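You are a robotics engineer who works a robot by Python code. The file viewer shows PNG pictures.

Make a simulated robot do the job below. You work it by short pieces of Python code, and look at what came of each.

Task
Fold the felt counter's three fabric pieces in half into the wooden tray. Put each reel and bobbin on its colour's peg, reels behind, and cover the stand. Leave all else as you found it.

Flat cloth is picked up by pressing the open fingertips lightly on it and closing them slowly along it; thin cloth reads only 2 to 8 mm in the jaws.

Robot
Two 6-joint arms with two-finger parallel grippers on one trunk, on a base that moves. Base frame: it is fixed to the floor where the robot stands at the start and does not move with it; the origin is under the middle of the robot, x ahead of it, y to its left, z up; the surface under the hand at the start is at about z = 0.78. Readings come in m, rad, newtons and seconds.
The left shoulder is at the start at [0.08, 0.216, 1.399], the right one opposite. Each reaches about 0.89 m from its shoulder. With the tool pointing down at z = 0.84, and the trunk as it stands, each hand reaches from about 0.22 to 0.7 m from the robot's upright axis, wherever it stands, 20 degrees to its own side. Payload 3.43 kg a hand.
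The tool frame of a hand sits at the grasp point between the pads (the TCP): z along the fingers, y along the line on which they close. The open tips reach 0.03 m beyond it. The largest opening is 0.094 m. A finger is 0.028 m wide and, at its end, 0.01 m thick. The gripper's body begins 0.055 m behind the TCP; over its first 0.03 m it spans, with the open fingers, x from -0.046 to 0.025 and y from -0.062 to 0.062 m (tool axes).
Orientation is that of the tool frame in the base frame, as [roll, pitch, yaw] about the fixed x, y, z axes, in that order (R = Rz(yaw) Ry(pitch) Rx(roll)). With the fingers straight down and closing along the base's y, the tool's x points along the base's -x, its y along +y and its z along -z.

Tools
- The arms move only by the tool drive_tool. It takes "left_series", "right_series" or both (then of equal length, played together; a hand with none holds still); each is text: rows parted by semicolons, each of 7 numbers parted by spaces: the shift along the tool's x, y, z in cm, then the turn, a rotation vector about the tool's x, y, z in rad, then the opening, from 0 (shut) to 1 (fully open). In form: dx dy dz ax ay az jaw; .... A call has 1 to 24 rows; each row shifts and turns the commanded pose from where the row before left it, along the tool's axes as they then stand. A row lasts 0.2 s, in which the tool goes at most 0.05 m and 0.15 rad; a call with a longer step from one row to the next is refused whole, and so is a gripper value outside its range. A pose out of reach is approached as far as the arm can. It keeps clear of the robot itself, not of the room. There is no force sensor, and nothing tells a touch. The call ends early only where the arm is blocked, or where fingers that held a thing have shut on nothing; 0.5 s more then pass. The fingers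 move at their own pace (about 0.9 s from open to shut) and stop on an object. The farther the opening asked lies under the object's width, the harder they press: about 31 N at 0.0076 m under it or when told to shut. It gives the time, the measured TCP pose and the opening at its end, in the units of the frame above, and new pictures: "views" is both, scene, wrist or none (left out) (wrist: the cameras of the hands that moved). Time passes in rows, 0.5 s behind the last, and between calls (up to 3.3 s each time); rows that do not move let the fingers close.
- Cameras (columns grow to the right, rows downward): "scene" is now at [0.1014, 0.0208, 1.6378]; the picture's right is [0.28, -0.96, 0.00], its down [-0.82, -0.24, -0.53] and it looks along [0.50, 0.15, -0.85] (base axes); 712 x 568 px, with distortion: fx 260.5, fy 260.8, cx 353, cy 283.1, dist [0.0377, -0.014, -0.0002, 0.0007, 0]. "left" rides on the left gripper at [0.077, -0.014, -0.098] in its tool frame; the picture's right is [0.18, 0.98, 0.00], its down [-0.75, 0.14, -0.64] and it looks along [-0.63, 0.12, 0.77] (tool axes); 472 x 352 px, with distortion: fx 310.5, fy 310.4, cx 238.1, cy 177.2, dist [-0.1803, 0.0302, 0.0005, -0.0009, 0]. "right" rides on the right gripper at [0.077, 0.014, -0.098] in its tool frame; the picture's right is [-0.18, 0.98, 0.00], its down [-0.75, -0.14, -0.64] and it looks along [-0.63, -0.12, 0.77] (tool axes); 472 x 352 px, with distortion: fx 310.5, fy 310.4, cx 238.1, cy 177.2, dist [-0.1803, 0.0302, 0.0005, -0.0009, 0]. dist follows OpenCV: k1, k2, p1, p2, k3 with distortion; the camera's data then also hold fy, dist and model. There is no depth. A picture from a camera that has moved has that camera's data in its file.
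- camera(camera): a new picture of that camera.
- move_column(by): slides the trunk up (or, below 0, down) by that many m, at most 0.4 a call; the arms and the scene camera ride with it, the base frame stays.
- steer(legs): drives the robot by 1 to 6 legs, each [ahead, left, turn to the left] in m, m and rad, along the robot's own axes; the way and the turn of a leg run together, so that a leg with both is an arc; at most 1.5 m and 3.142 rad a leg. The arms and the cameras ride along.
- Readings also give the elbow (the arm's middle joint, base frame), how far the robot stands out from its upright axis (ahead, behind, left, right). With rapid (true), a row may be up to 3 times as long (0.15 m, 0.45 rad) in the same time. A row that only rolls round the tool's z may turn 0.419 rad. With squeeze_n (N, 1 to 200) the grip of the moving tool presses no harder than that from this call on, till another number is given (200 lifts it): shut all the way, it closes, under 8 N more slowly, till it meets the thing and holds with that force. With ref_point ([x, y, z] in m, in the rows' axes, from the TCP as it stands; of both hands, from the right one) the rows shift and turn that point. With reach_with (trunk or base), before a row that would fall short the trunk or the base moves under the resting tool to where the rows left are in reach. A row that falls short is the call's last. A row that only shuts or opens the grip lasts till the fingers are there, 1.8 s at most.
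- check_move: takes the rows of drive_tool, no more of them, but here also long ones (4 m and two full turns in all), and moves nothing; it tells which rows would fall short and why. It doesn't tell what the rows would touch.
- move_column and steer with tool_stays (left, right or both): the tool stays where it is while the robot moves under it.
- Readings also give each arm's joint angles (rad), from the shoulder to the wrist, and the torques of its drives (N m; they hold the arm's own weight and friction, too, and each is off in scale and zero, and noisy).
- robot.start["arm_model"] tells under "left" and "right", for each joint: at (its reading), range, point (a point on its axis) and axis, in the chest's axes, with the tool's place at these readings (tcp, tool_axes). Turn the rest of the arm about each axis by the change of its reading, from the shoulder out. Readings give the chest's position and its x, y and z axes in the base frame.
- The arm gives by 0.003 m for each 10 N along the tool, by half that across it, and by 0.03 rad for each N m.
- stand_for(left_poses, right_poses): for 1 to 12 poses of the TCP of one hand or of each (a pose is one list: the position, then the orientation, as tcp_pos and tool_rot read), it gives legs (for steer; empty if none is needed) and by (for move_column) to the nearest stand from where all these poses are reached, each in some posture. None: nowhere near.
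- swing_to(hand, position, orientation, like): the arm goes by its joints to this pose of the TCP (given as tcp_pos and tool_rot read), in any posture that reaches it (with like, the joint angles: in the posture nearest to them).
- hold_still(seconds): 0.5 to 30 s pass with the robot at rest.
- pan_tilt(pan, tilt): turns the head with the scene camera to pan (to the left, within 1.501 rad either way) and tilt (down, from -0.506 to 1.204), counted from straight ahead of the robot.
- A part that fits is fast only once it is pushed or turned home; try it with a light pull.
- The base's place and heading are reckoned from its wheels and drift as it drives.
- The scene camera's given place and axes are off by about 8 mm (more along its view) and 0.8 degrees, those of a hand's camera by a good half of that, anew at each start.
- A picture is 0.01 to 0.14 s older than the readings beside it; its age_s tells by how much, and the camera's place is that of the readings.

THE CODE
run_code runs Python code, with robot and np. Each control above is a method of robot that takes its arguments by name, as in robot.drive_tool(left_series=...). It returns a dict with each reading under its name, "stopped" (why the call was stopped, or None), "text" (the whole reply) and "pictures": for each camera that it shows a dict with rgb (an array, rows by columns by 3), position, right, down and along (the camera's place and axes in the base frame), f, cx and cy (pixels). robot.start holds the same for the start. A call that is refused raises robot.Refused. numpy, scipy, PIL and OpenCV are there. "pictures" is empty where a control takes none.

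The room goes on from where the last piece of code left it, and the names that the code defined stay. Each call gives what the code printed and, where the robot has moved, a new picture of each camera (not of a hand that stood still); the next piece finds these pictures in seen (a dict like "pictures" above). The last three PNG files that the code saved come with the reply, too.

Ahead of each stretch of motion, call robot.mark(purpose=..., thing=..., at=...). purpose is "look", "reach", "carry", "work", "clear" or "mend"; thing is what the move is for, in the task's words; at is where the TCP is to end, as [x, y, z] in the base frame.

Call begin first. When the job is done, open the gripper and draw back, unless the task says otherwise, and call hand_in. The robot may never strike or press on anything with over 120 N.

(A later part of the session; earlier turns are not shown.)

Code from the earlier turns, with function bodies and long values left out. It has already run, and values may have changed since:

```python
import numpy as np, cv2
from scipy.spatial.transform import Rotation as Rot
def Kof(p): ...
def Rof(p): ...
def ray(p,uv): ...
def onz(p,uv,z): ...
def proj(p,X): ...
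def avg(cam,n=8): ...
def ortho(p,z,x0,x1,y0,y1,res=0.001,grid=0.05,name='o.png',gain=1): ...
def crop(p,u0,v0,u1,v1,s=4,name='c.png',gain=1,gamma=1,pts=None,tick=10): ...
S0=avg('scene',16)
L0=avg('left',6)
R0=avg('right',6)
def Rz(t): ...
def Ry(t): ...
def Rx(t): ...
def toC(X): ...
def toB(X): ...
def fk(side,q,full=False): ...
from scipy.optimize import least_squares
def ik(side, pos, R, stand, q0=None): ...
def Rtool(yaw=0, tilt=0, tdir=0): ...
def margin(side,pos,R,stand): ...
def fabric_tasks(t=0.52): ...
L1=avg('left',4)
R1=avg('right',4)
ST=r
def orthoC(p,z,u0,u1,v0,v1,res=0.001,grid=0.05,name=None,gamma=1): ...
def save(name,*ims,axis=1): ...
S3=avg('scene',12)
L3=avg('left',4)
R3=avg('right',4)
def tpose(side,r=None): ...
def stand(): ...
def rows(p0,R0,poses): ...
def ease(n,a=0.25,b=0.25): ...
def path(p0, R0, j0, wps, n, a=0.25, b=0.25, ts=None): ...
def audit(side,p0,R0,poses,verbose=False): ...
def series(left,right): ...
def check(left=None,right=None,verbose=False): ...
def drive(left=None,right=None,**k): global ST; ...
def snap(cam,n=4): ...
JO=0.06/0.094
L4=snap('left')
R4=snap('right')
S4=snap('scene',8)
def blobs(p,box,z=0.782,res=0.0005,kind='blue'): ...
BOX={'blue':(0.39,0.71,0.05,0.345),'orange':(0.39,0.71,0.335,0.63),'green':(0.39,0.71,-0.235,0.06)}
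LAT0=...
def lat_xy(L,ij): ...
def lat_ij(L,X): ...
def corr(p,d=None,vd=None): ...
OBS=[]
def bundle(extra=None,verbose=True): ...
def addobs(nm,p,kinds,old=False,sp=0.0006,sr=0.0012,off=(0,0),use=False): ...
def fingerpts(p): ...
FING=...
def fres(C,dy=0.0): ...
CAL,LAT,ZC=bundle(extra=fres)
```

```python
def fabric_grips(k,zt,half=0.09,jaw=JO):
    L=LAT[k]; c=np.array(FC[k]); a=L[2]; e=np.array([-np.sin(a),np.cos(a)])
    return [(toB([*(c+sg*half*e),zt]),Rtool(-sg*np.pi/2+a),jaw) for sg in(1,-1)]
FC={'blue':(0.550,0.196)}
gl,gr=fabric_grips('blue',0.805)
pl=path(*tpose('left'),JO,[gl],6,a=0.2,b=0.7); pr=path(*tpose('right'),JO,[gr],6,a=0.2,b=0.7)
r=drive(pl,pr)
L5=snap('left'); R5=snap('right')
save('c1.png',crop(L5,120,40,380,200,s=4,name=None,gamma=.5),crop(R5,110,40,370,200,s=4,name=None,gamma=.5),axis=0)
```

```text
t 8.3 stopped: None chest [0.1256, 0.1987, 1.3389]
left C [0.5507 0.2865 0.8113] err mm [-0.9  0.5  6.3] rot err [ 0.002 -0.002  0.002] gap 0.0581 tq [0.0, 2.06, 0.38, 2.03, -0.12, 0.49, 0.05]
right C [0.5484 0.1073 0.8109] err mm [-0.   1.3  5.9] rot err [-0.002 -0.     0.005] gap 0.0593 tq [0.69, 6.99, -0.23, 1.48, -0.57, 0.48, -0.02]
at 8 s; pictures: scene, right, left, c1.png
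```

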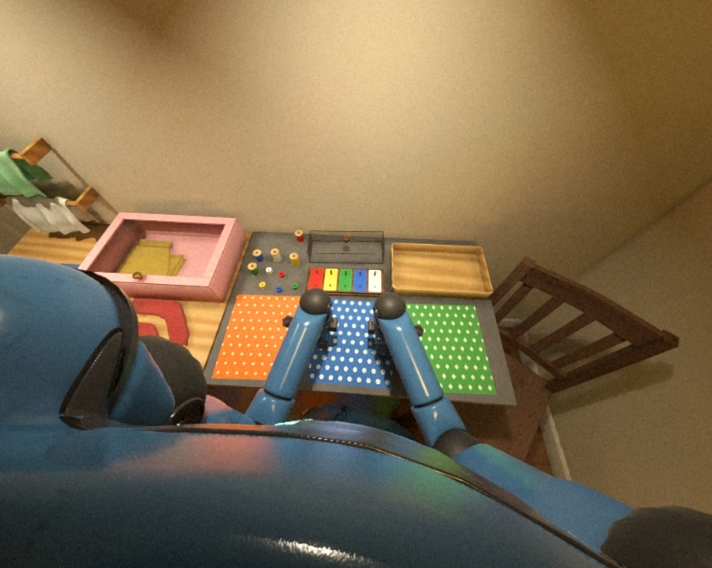

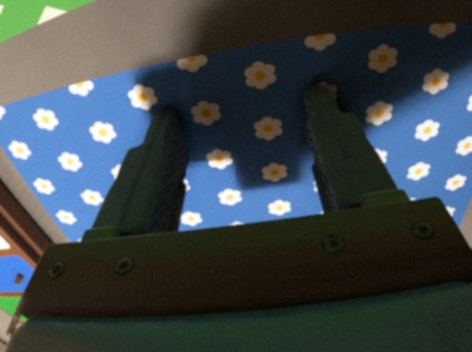

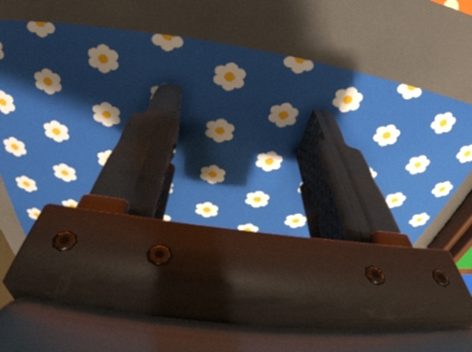

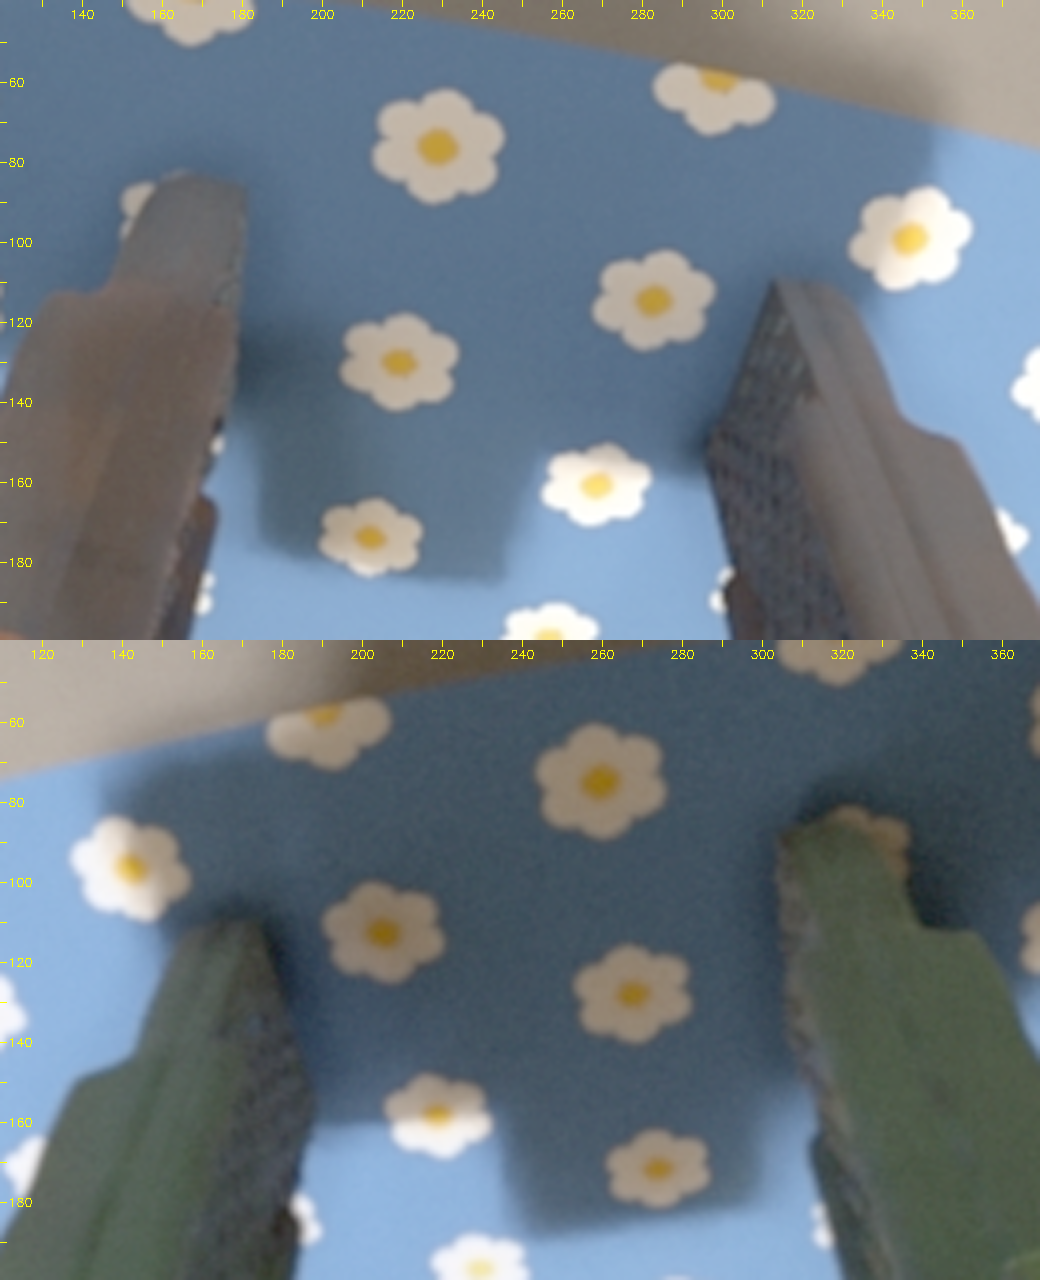

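```python
robot.mark(purpose='work',thing='blue fabric piece',at=gr[0].tolist())
js=np.linspace(JO,0,10)[1:]
pl=[(*tpose('left'),j) for j in js]+[(*tpose('left'),0)]; pr=[(*tpose('right'),j) for j in js]+[(*tpose('right'),0)]
r=drive(pl,pr)
L6=snap('left'); R6=snap('right'); S6=snap('scene',8)
save('c1.png',crop(L6,0,0,472,260,s=2,name=None,gamma=.5),crop(R6,0,0,472,260,s=2,name=None,gamma=.5),axis=0)
crop(S6,280,270,430,410,s=6,name='c2.png')
```

```text
t 12.0 stopped: stopped in row 5 (right hand): the held thing left the tool; the commanded pose is now the measured one chest [0.1289, 0.1991, 1.3384]
left C [0.5527 0.2859 0.8114] err mm [ 2.  -0.6  0.1] rot err [-0.002  0.    -0.005] gap 0.0172 tq [0.17, 3.96, 0.38, 4.63, -0.16, 0.07, 0.0]
right C [0.5488 0.1068 0.811 ] err mm [ 0.4 -0.6  0.1] rot err [ 0.002  0.002 -0.008] gap 0.025 tq [0.09, 11.59, -0.16, 3.67, -0.25, 0.32, 0.04]
at 12 s; pictures: scene, right, left, c1.png, c2.png
```

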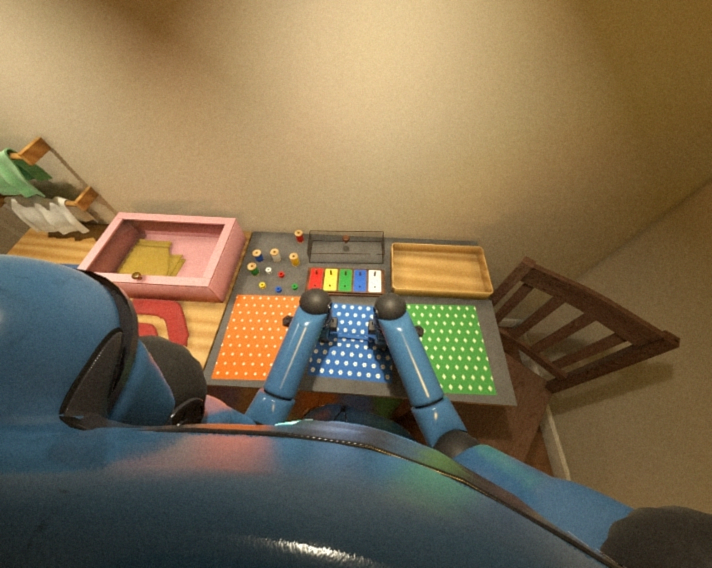

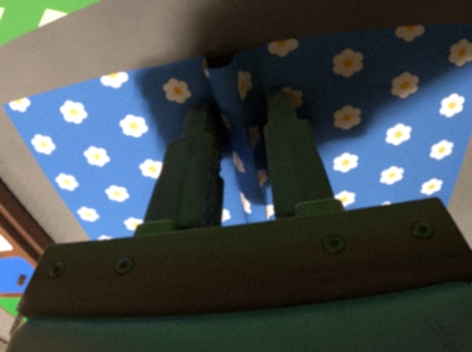

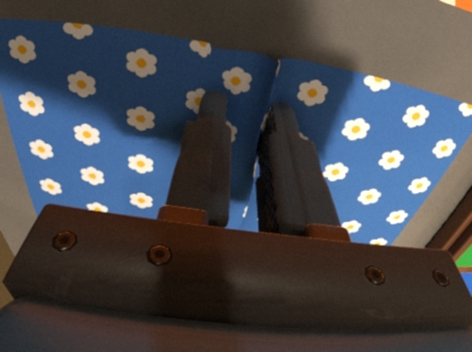

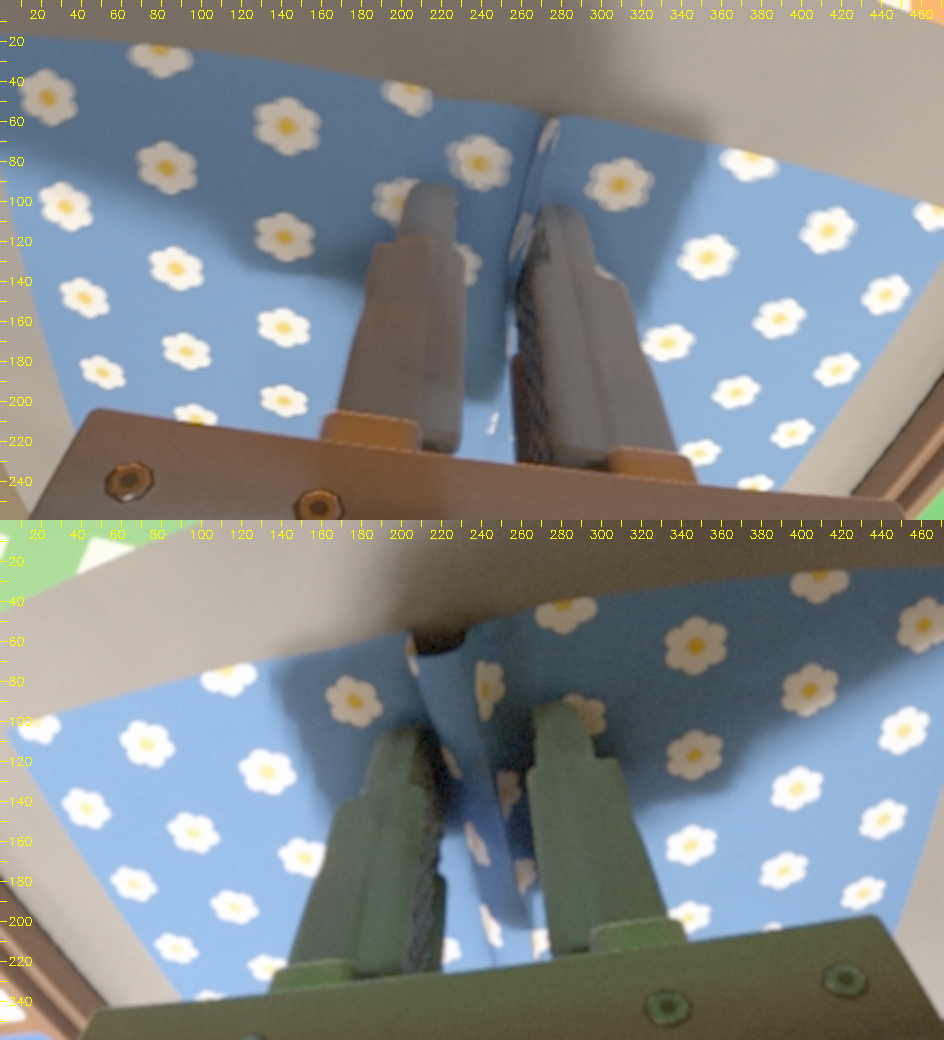

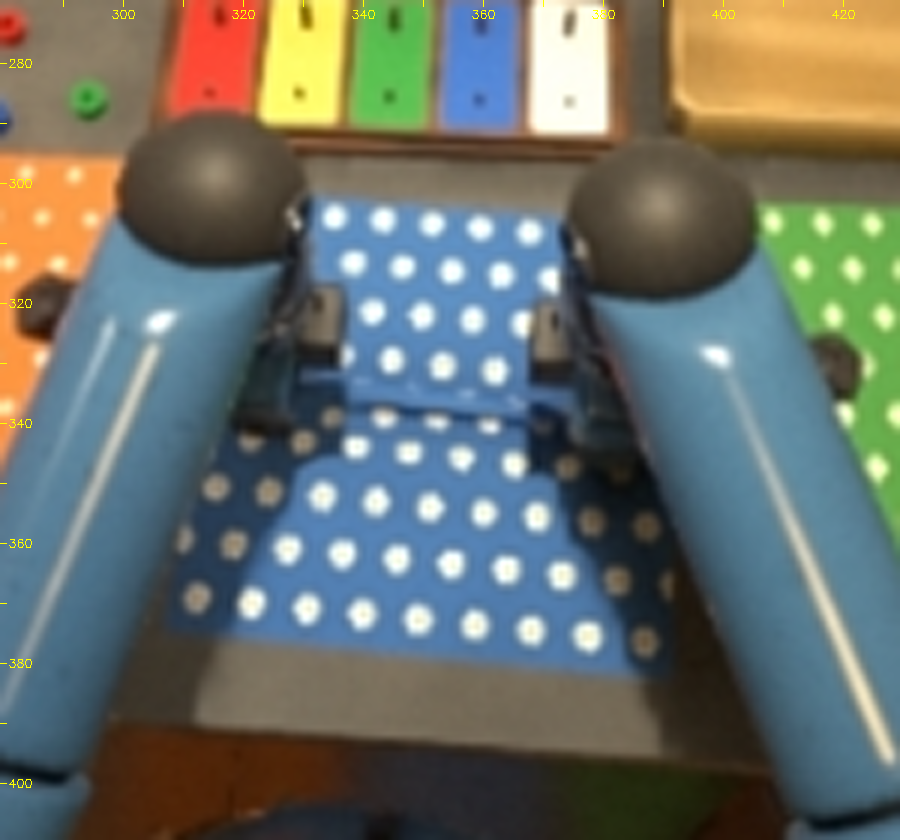

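```python
print(r['text'])
L6=snap('left'); R6=snap('right')
save('c1.png',crop(L6,170,30,350,240,s=4,name=None,gamma=.55,gain=1.3),crop(R6,140,30,320,240,s=4,name=None,gamma=.55,gain=1.3))
save('o2.png',orthoC(corr(L6),ZC,0.38,0.72,0.17,0.36,res=0.0004,gamma=.7),orthoC(corr(R6),ZC,0.38,0.72,0.04,0.23,res=0.0004,gamma=.7))
```

```text
time_s: 12.0
left_tcp_pos: [0.4967, 0.3748, 0.8114]
left_tool_rot: [3.14, 0.0, 1.719]
left_finger_gap: 0.0172
left_joint angles: [-0.068, -0.211, 0.0, 2.025, 0.0, -1.812, -1.297]
left_joint torques: [0.17, 3.96, 0.38, 4.63, -0.16, 0.07, 0.0]
left_elbow: [0.181, 0.415, 0.976]
right_tcp_pos: [0.523, 0.1976, 0.811]
right_tool_rot: [3.14, 0.0, -1.422]
right_finger_gap: 0.025
right_joint angles: [-0.648, 0.106, 0.0, 1.686, 0.0, -1.794, -1.131]
right_joint torques: [0.09, 11.59, -0.16, 3.67, -0.25, 0.32, 0.04]
right_elbow: [0.259, 0.0211, 0.982]
left joints allow a turn about the tool's z of: [1.571, -4.189]
right joints allow a turn about the tool's z of: [4.014, -1.745]
trunk travel left (down, up): [-0.67, 0.17]
robot x, y, heading: [0.1325, 0.2, -0.058]
stands out: [0.45, 0.41, 0.35, 0.35]
chest position: [0.1289, 0.1991, 1.3384]
chest axes: [[0.9983, -0.058, -0.0002], [0.058, 0.9983, 0.0], [0.0002, 0.0, 1.0]]
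head pan, tilt: [0.283, 1.018]
stopped in row 5 (right hand): the held thing left the tool; the commanded pose is now the measured one
at 12 s; pictures: c1.png, o2.png
```

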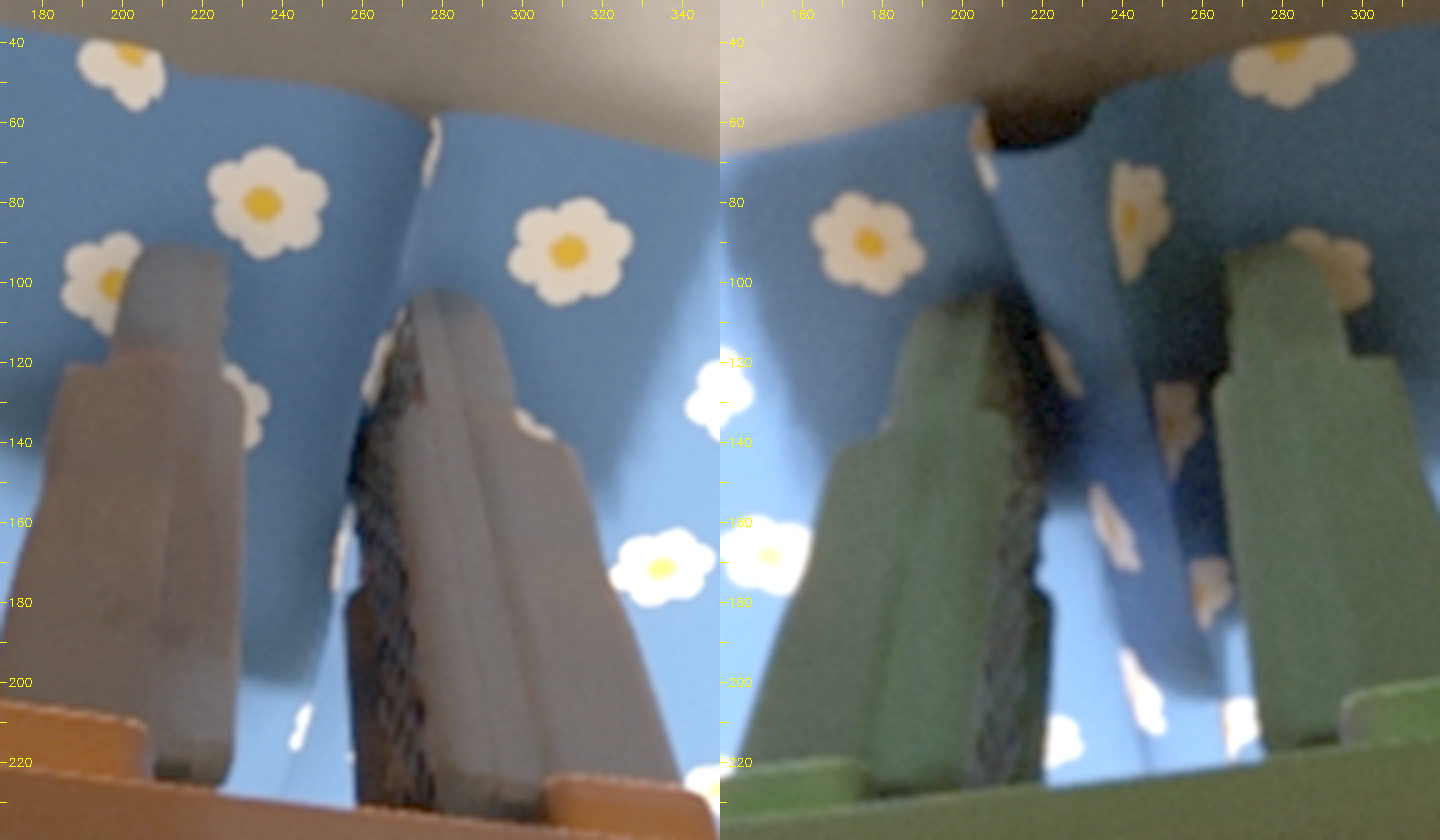

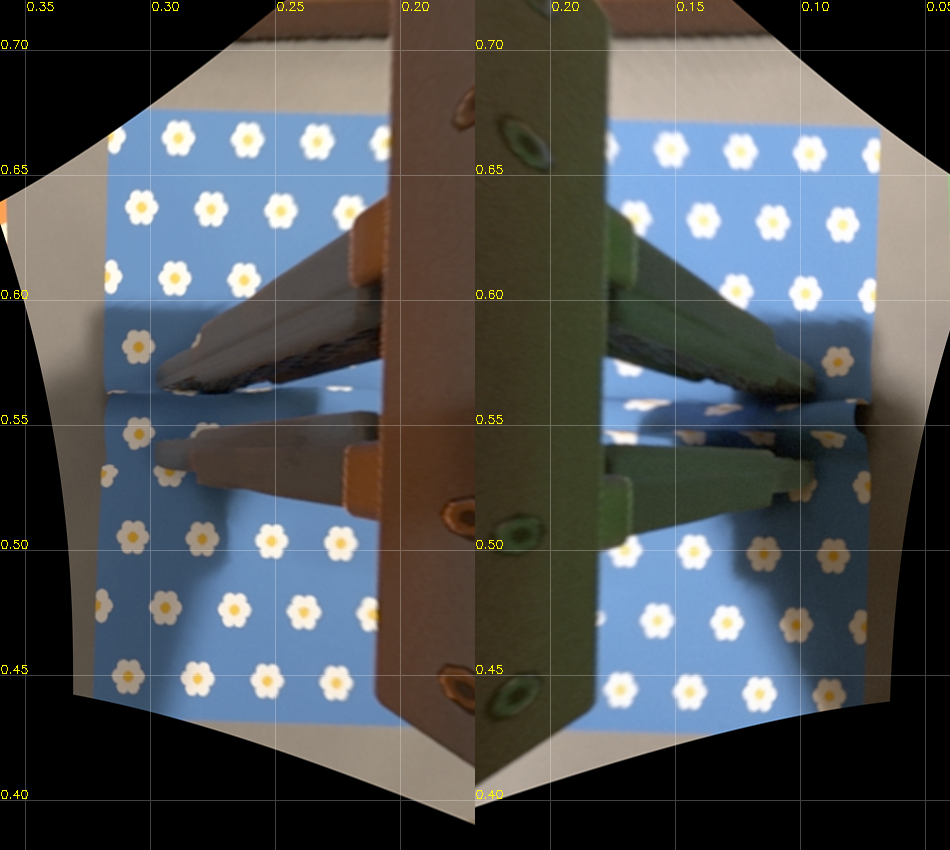

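```python
def closing(side,n,press):
    p,R=tpose(side); j0=ST[side+'_finger_gap']/0.094
    return [(p+R[:,2]*press*min(1,(i+1)),R,max(0,j0*(1-i/(n-1)))) for i in range(n)]
pl=closing('left',5,0.0025); pr=closing('right',5,0.0025)
r=drive(pl+[pl[-1]],pr+[pr[-1]])
L7=snap('left'); R7=snap('right')
save('c1.png',crop(L7,170,30,350,240,s=4,name=None,gamma=.55,gain=1.3),crop(R7,140,30,320,240,s=4,name=None,gamma=.55,gain=1.3))
save('o2.png',orthoC(corr(L7),ZC,0.38,0.72,0.17,0.36,res=0.0004,gamma=.7),orthoC(corr(R7),ZC,0.38,0.72,0.04,0.23,res=0.0004,gamma=.7))
```

```text
t 14.7 stopped: stopped in row 4 (left hand): the held thing left the tool; the commanded pose is now the measured one chest [0.1287, 0.1992, 1.3385]
left C [0.5526 0.2857 0.8115] err mm [-0.1 -0.2  2.6] rot err [ 0.    -0.    -0.002] gap 0.0035 tq [0.75, 4.66, 0.57, 5.26, -0.19, 0.08, 0.03]
right C [0.5493 0.1072 0.8111] err mm [0.5 0.4 2.6] rot err [-0.    -0.001  0.   ] gap 0.0062 tq [0.45, 12.45, -0.06, 3.66, 0.05, 0.15, -0.02]
at 15 s; pictures: scene, right, left, c1.png, o2.png
```

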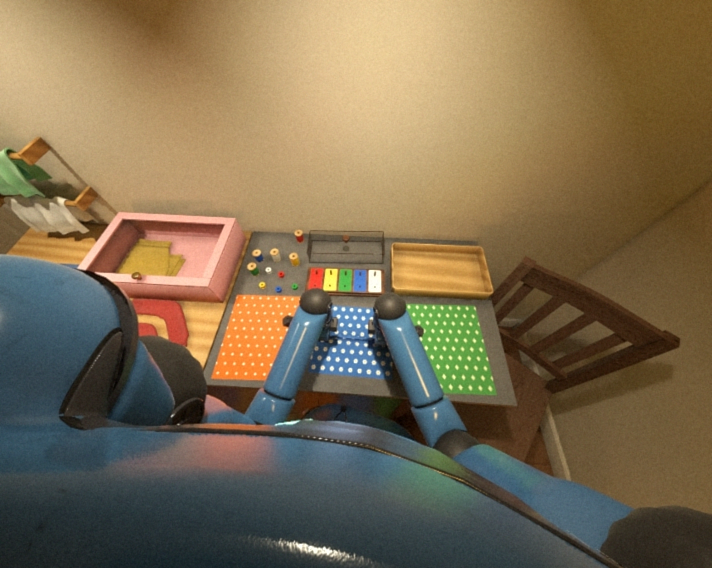

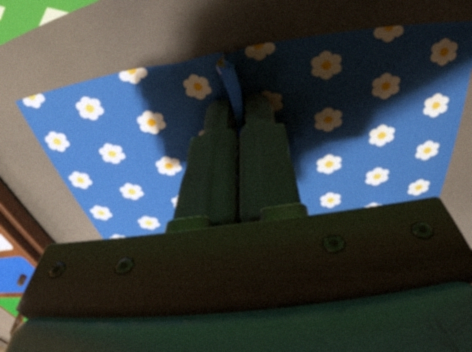

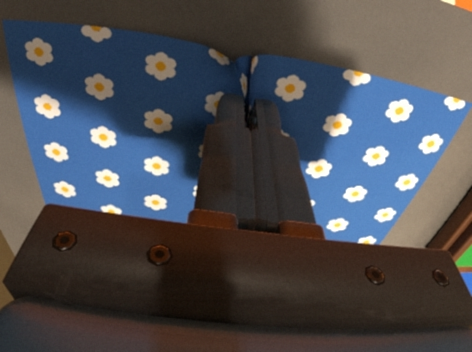

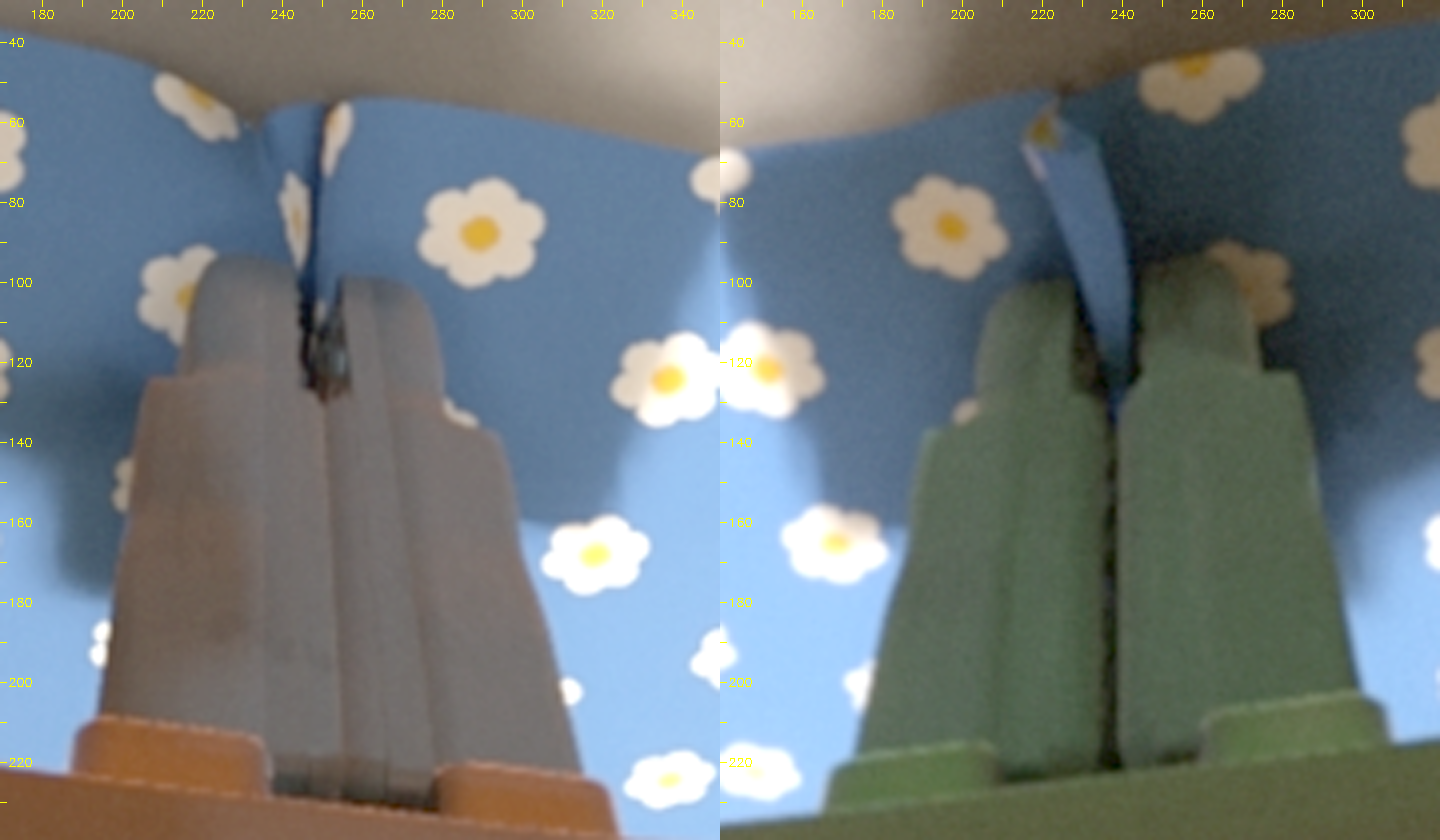

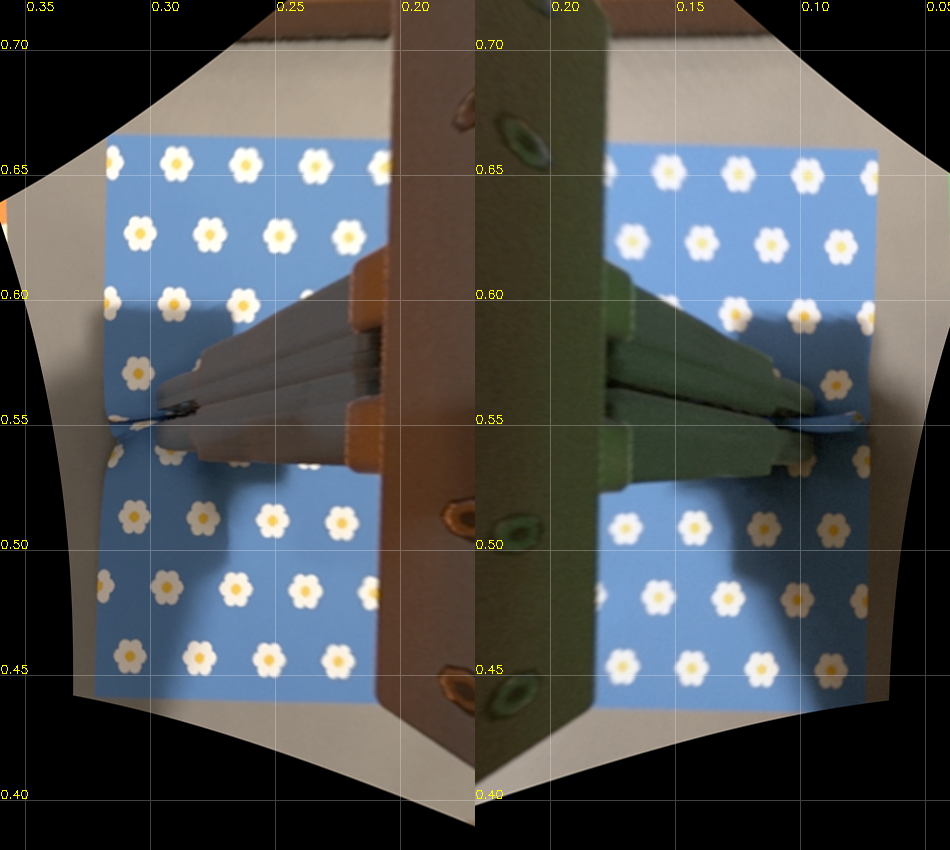

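```python
def pair(u,v,z,tilt,half=0.0893,a=0.0,jaw=0):
    # fingertip mid-point of the two hands in counter frame -> poses of (left,right)
    out=[]; e=np.array([-np.sin(a),np.cos(a),0])
    for sg in(1,-1):
        R=Rtool(-sg*np.pi/2+a,tilt,a); out.append((toB(np.array([u,v,z])+sg*half*e)-0.03*R[:,2],R,jaw))
    return out
def pairpath(wps,n,j0=0,**k):
    W=[pair(*w) if not isinstance(w[0],tuple) else w for w in wps]
    return [path(*tpose(s),j0,[w[i] for w in W],n,**k) for i,s in enumerate(('left','right'))]
for t in(0.3,0.4,0.5,0.6,0.7):
    for w in[(0.57,0.196,0.86),(0.62,0.18,0.92),(0.66,0.10,0.95),(0.74,-0.05,0.96),(0.895,-0.094,0.915),(0.775,-0.094,0.795)]:
        o=[]
        for s,g in zip(('left','right'),pair(*w,t)):
            q,D,_=ik(s,g[0],g[1],stand()); o.append((round(D,3),None if q is None else (q[3].round(2),q[5].round(2))))
        print(t,w,[(float(a),None if b is None else tuple(map(float,b))) for a,b in o])
```

```text
0.3 (0.57, 0.196, 0.86) [(0.342, (2.32, -1.73)), (0.432, (2.0, -1.76))]
0.3 (0.62, 0.18, 0.92) [(0.342, (2.32, -1.96)), (0.435, (1.99, -1.91))]
0.3 (0.66, 0.1, 0.95) [(0.388, (2.16, -2.05)), (0.438, (1.97, -1.96))]
0.3 (0.74, -0.05, 0.96) [(0.528, (1.6, -1.9)), (0.512, (1.67, -1.87))]
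0.3 (0.895, -0.094, 0.915) [(0.684, None), (0.679, (0.45, -1.22))]
0.3 (0.775, -0.094, 0.795) [(0.645, (0.9, -1.31)), (0.621, (1.09, -1.32))]
0.4 (0.57, 0.196, 0.86) [(0.335, (2.34, -1.59)), (0.422, (2.04, -1.65))]
0.4 (0.62, 0.18, 0.92) [(0.33, (2.36, -1.84)), (0.42, (2.04, -1.81))]
0.4 (0.66, 0.1, 0.95) [(0.375, (2.21, -1.95)), (0.421, (2.04, -1.86))]
0.4 (0.74, -0.05, 0.96) [(0.514, (1.66, -1.83)), (0.494, (1.75, -1.78))]
0.4 (0.895, -0.094, 0.915) [(0.669, (0.63, -1.27)), (0.661, (0.74, -1.25))]
0.4 (0.775, -0.094, 0.795) [(0.635, (0.98, -1.27)), (0.607, (1.18, -1.25))]
0.5 (0.57, 0.196, 0.86) [(0.332, (2.35, -1.45)), (0.414, (2.06, -1.54))]
0.5 (0.62, 0.18, 0.92) [(0.322, (2.39, -1.71)), (0.409, (2.08, -1.7))]
0.5 (0.66, 0.1, 0.95) [(0.364, (2.24, -1.84)), (0.407, (2.09, -1.75))]
0.5 (0.74, -0.05, 0.96) [(0.503, (1.71, -1.76)), (0.478, (1.81, -1.69))]
0.5 (0.895, -0.094, 0.915) [(0.657, (0.79, -1.25)), (0.645, (0.9, -1.22))]
0.5 (0.775, -0.094, 0.795) [(0.627, (1.04, -1.21)), (0.595, (1.25, -1.16))]
0.6 (0.57, 0.196, 0.86) [(0.332, (2.35, -1.31)), (0.41, (2.08, -1.42))]
0.6 (0.62, 0.18, 0.92) [(0.317, (2.4, -1.56)), (0.4, (2.12, -1.58))]
0.6 (0.66, 0.1, 0.95) [(0.357, (2.27, -1.73)), (0.395, (2.13, -1.63))]
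0.6 (0.74, -0.05, 0.96) [(0.494, (1.75, -1.67)), (0.465, (1.87, -1.58))]
0.6 (0.895, -0.094, 0.915) [(0.646, (0.89, -1.21)), (0.631, (1.01, -1.15))]
0.6 (0.775, -0.094, 0.795) [(0.622, (1.08, -1.15)), (0.587, (1.3, -1.05))]
0.7 (0.57, 0.196, 0.86) [(0.337, (2.34, -1.17)), (0.409, (2.08, -1.3))]
0.7 (0.62, 0.18, 0.92) [(0.316, (2.41, -1.42)), (0.395, (2.13, -1.45))]
0.7 (0.66, 0.1, 0.95) [(0.353, (2.28, -1.61)), (0.387, (2.16, -1.49))]
0.7 (0.74, -0.05, 0.96) [(0.488, (1.77, -1.59)), (0.454, (1.91, -1.47))]
0.7 (0.895, -0.094, 0.915) [(0.637, (0.96, -1.15)), (0.619, (1.1, -1.07))]
0.7 (0.775, -0.094, 0.795) [(0.62, (1.09, -1.09)), (0.581, (1.33, -0.94))]
at 15 s; pictures: none, as the robot has not moved
```

```python
pl,pr=pairpath([(0.565,0.196,0.85,0.15,0.0893,-0.018),(0.62,0.18,0.925,0.42,0.0893,-0.012),(0.665,0.09,0.955,0.5,0.0893,-0.005),(0.72,-0.06,0.96,0.5)],20,a=0.2,b=0.25,ts=[0,0.27,0.55,0.75,1])
pl=[(*tpose('left'),0)]+pl; pr=[(*tpose('right'),0)]+pr
check(pl,pr)
robot.mark(purpose='carry',thing='blue fabric piece',at=pair(0.775,-0.094,0.795,0.5)[1][0].tolist())
r=drive(pl,pr)
L8=snap('left',1); R8=snap('right',1); S8=snap('scene',1)
crop(S8,330,210,520,390,s=5,name='c2.png')
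```

```text
left rows 21 step 0.037 turn 0.057 D 0.496 j6 -1.878 j7 1.30 elbow z 0.975
right rows 21 step 0.037 turn 0.057 D 0.509 j6 -1.872 j7 1.75 elbow z 0.981
every row is in reach
t 19.8 stopped: None chest [0.129, 0.1988, 1.3388]
left C [0.7054 0.0289 0.9859] err mm [-0.2 -0.4 -0.4] rot err [-0.    -0.001 -0.005] gap 0.002 tq [1.09, 15.08, 0.5, 5.57, -0.44, 0.38, -0.02]
right C [ 0.7051 -0.1499  0.9854] err mm [-0.5 -0.6 -0.9] rot err [-0.    -0.003 -0.007] gap 0.002 tq [-0.1, 16.62, -0.23, 4.01, 0.1, 0.71, 0.02]
at 20 s; pictures: scene, right, left, c2.png
```

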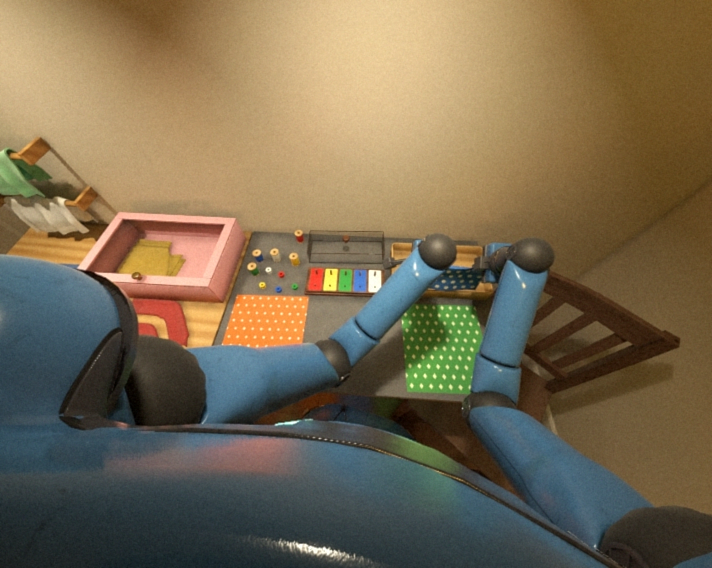

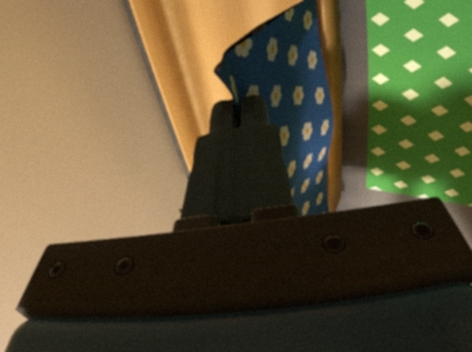

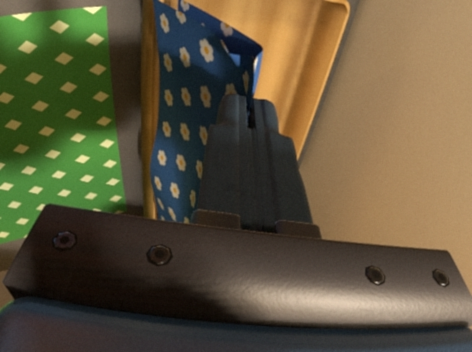

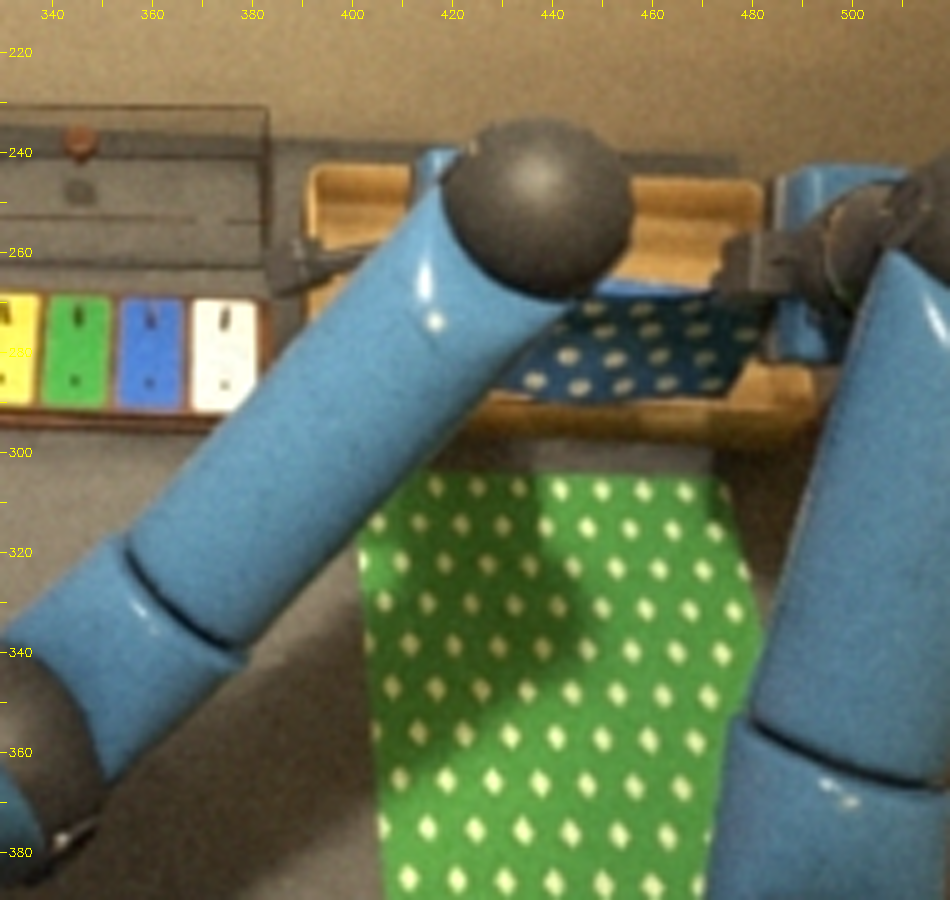

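```python
L8=snap('left',3); R8=snap('right',3); S8=snap('scene',6)
save('c1.png',crop(L8,130,0,330,240,s=4,name=None,gamma=.55,gain=1.2),crop(R8,180,0,380,240,s=4,name=None,gamma=.55,gain=1.2))
def tri(*obs):
    A=np.zeros((3,3));b=np.zeros(3); Ls=[]
    for p,uv in obs:
        q=corr(p); d=ray(q,uv)[0]; o=np.array(q['position']); M=np.eye(3)-np.outer(d,d); A+=M; b+=M@o; Ls.append((M,o))
    X=np.linalg.solve(A,b); return toC(X),[round(float(np.linalg.norm(M@(X-o))*1000),1) for M,o in Ls]
def onC(p,uv,ax,val):
    q=corr(p); d=toC(ray(q,uv)); o=toC(q['position']); r=o+d*((val-o[ax])/d[:,ax])[:,None]; return r[0] if len(r)==1 else r
print(onC(S8,[[474.5,287.5],[450,290],[435,288]],0,0.71))
print(onC(L8,[[156,0],[262,47]],1,0.063)); print(onC(R8,[[312,0],[216,69]],1,-0.185))
```

```text
[[ 0.71   -0.1775  0.8667]
 [ 0.71   -0.1094  0.8436]
 [ 0.71   -0.0598  0.8511]]
[[0.7043 0.063  0.8677]
 [0.7257 0.063  0.9527]]
[[ 0.7148 -0.185   0.8609]
 [ 0.7138 -0.185   0.9772]]
at 21 s; pictures: c1.png
```

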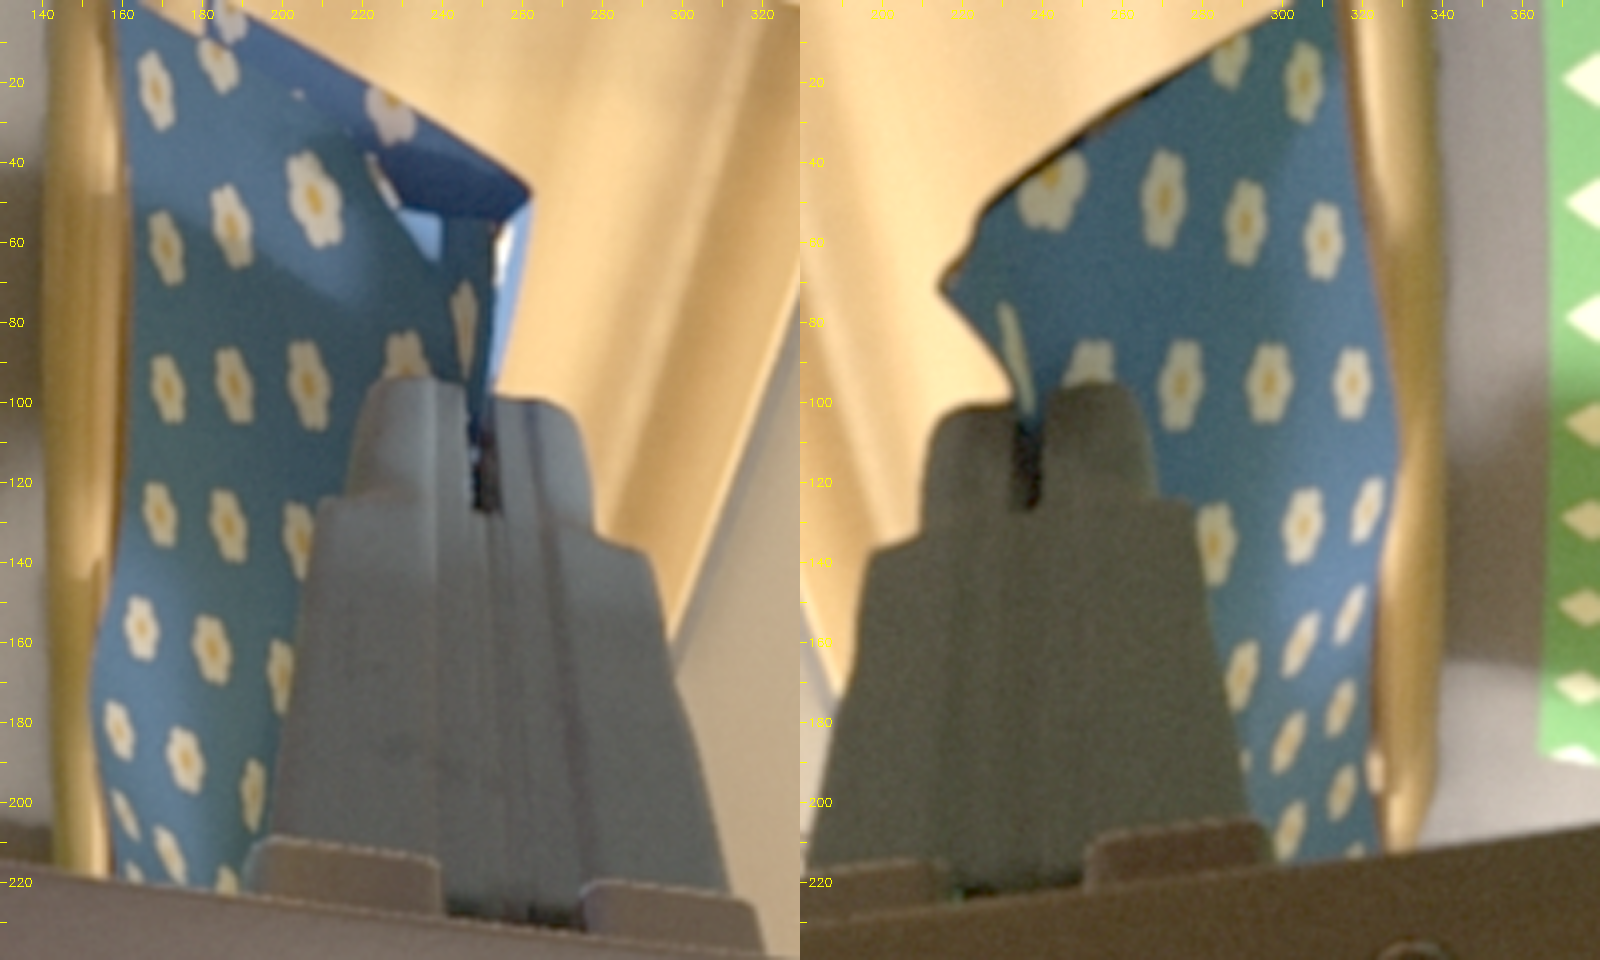

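```python
VT=-0.094
def laydown(dz=0,du=0,n=24,first=None):
    wps=[(0.82,VT,0.952+dz,0.5),(0.897+du,VT,0.927+dz,0.5),(0.893+du,VT,0.908+dz,0.5),(0.873+du,VT,0.893+dz,0.5),(0.828+du,VT,0.851+dz,0.48),(0.780+du,VT,0.801+dz,0.45)]
    return pairpath(wps,n,a=0.1,b=0.12,ts=[0,0.17,0.39,0.49,0.59,0.79,1])
pl,pr=laydown()
check(pl,pr)
r=drive(pl,pr)
L9=snap('left',2); R9=snap('right',2); S9=snap('scene',6)
crop(S9,360,200,520,330,s=6,name='c2.png')
save('o2.png',orthoC(corr(L9),0.787,0.68,0.96,-0.15,0.12,res=0.0005,gamma=.7),orthoC(corr(R9),0.787,0.68,0.96,-0.3,-0.03,res=0.0005,gamma=.7))
```

```text
left rows 24 step 0.030 turn 0.006 D 0.657 j6 -1.757 j7 0.92 elbow z 1.027
right rows 24 step 0.030 turn 0.006 D 0.645 j6 -1.695 j7 1.85 elbow z 1.011
every row is in reach
t 26.1 stopped: None chest [0.1289, 0.1991, 1.3388]
left C [ 0.7671 -0.0043  0.8273] err mm [ 0.2  0.4 -0.7] rot err [-0.002  0.003  0.004] gap 0.002 tq [0.54, 18.76, 0.53, 5.76, -0.53, 0.22, 0.02]
right C [ 0.767  -0.1822  0.8279] err mm [ 0.   1.1 -0.1] rot err [-0.002 -0.004  0.011] gap 0.002 tq [0.04, 19.84, -0.45, 4.25, 0.3, 0.66, -0.02]
at 26 s; pictures: scene, right, left, c2.png, o2.png
```

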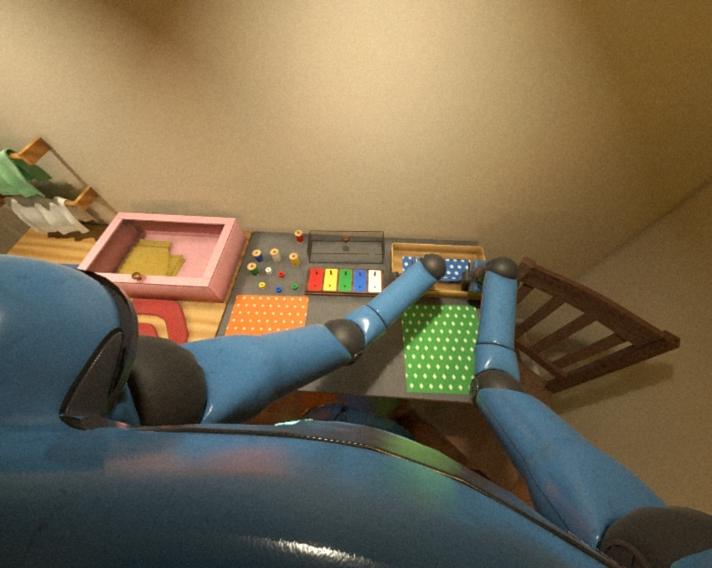

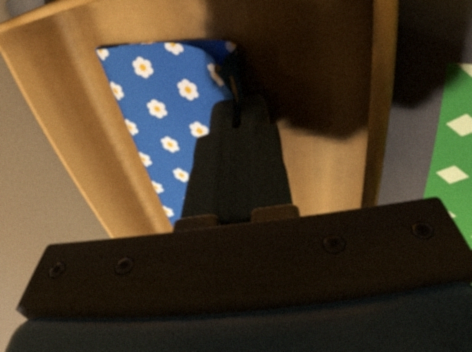

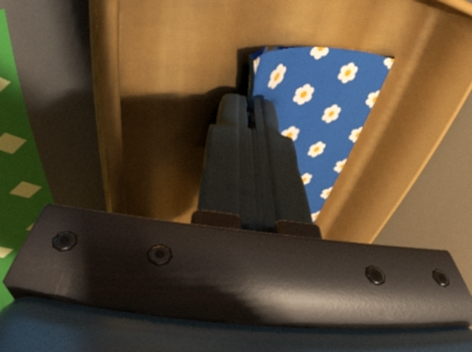

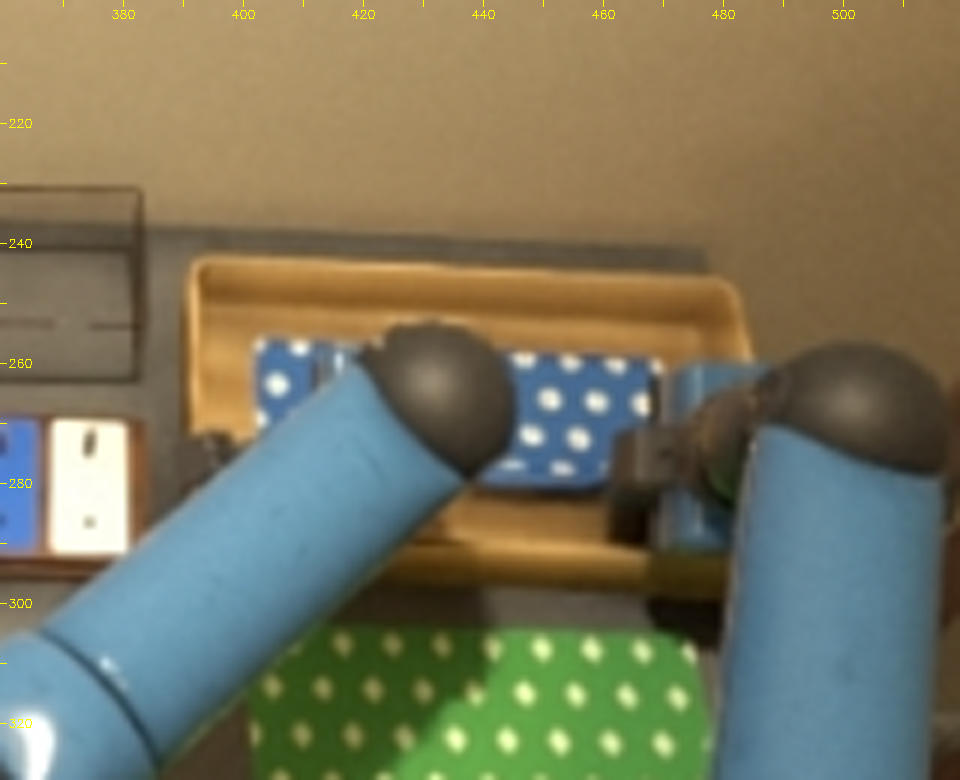

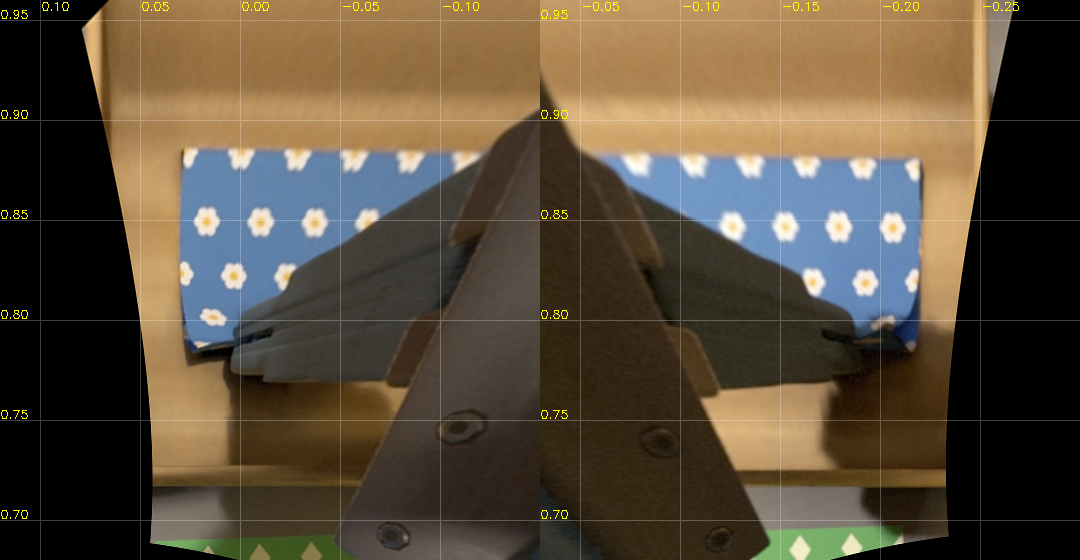

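```python
L9=snap('left',4); R9=snap('right',4)
save('c1.png',crop(L9,230,30,420,140,s=7,name=None,gamma=.6,gain=1.1),crop(R9,80,25,270,135,s=7,name=None,gamma=.6,gain=1.1),axis=0)
```

```text
at 26 s; pictures: c1.png
```

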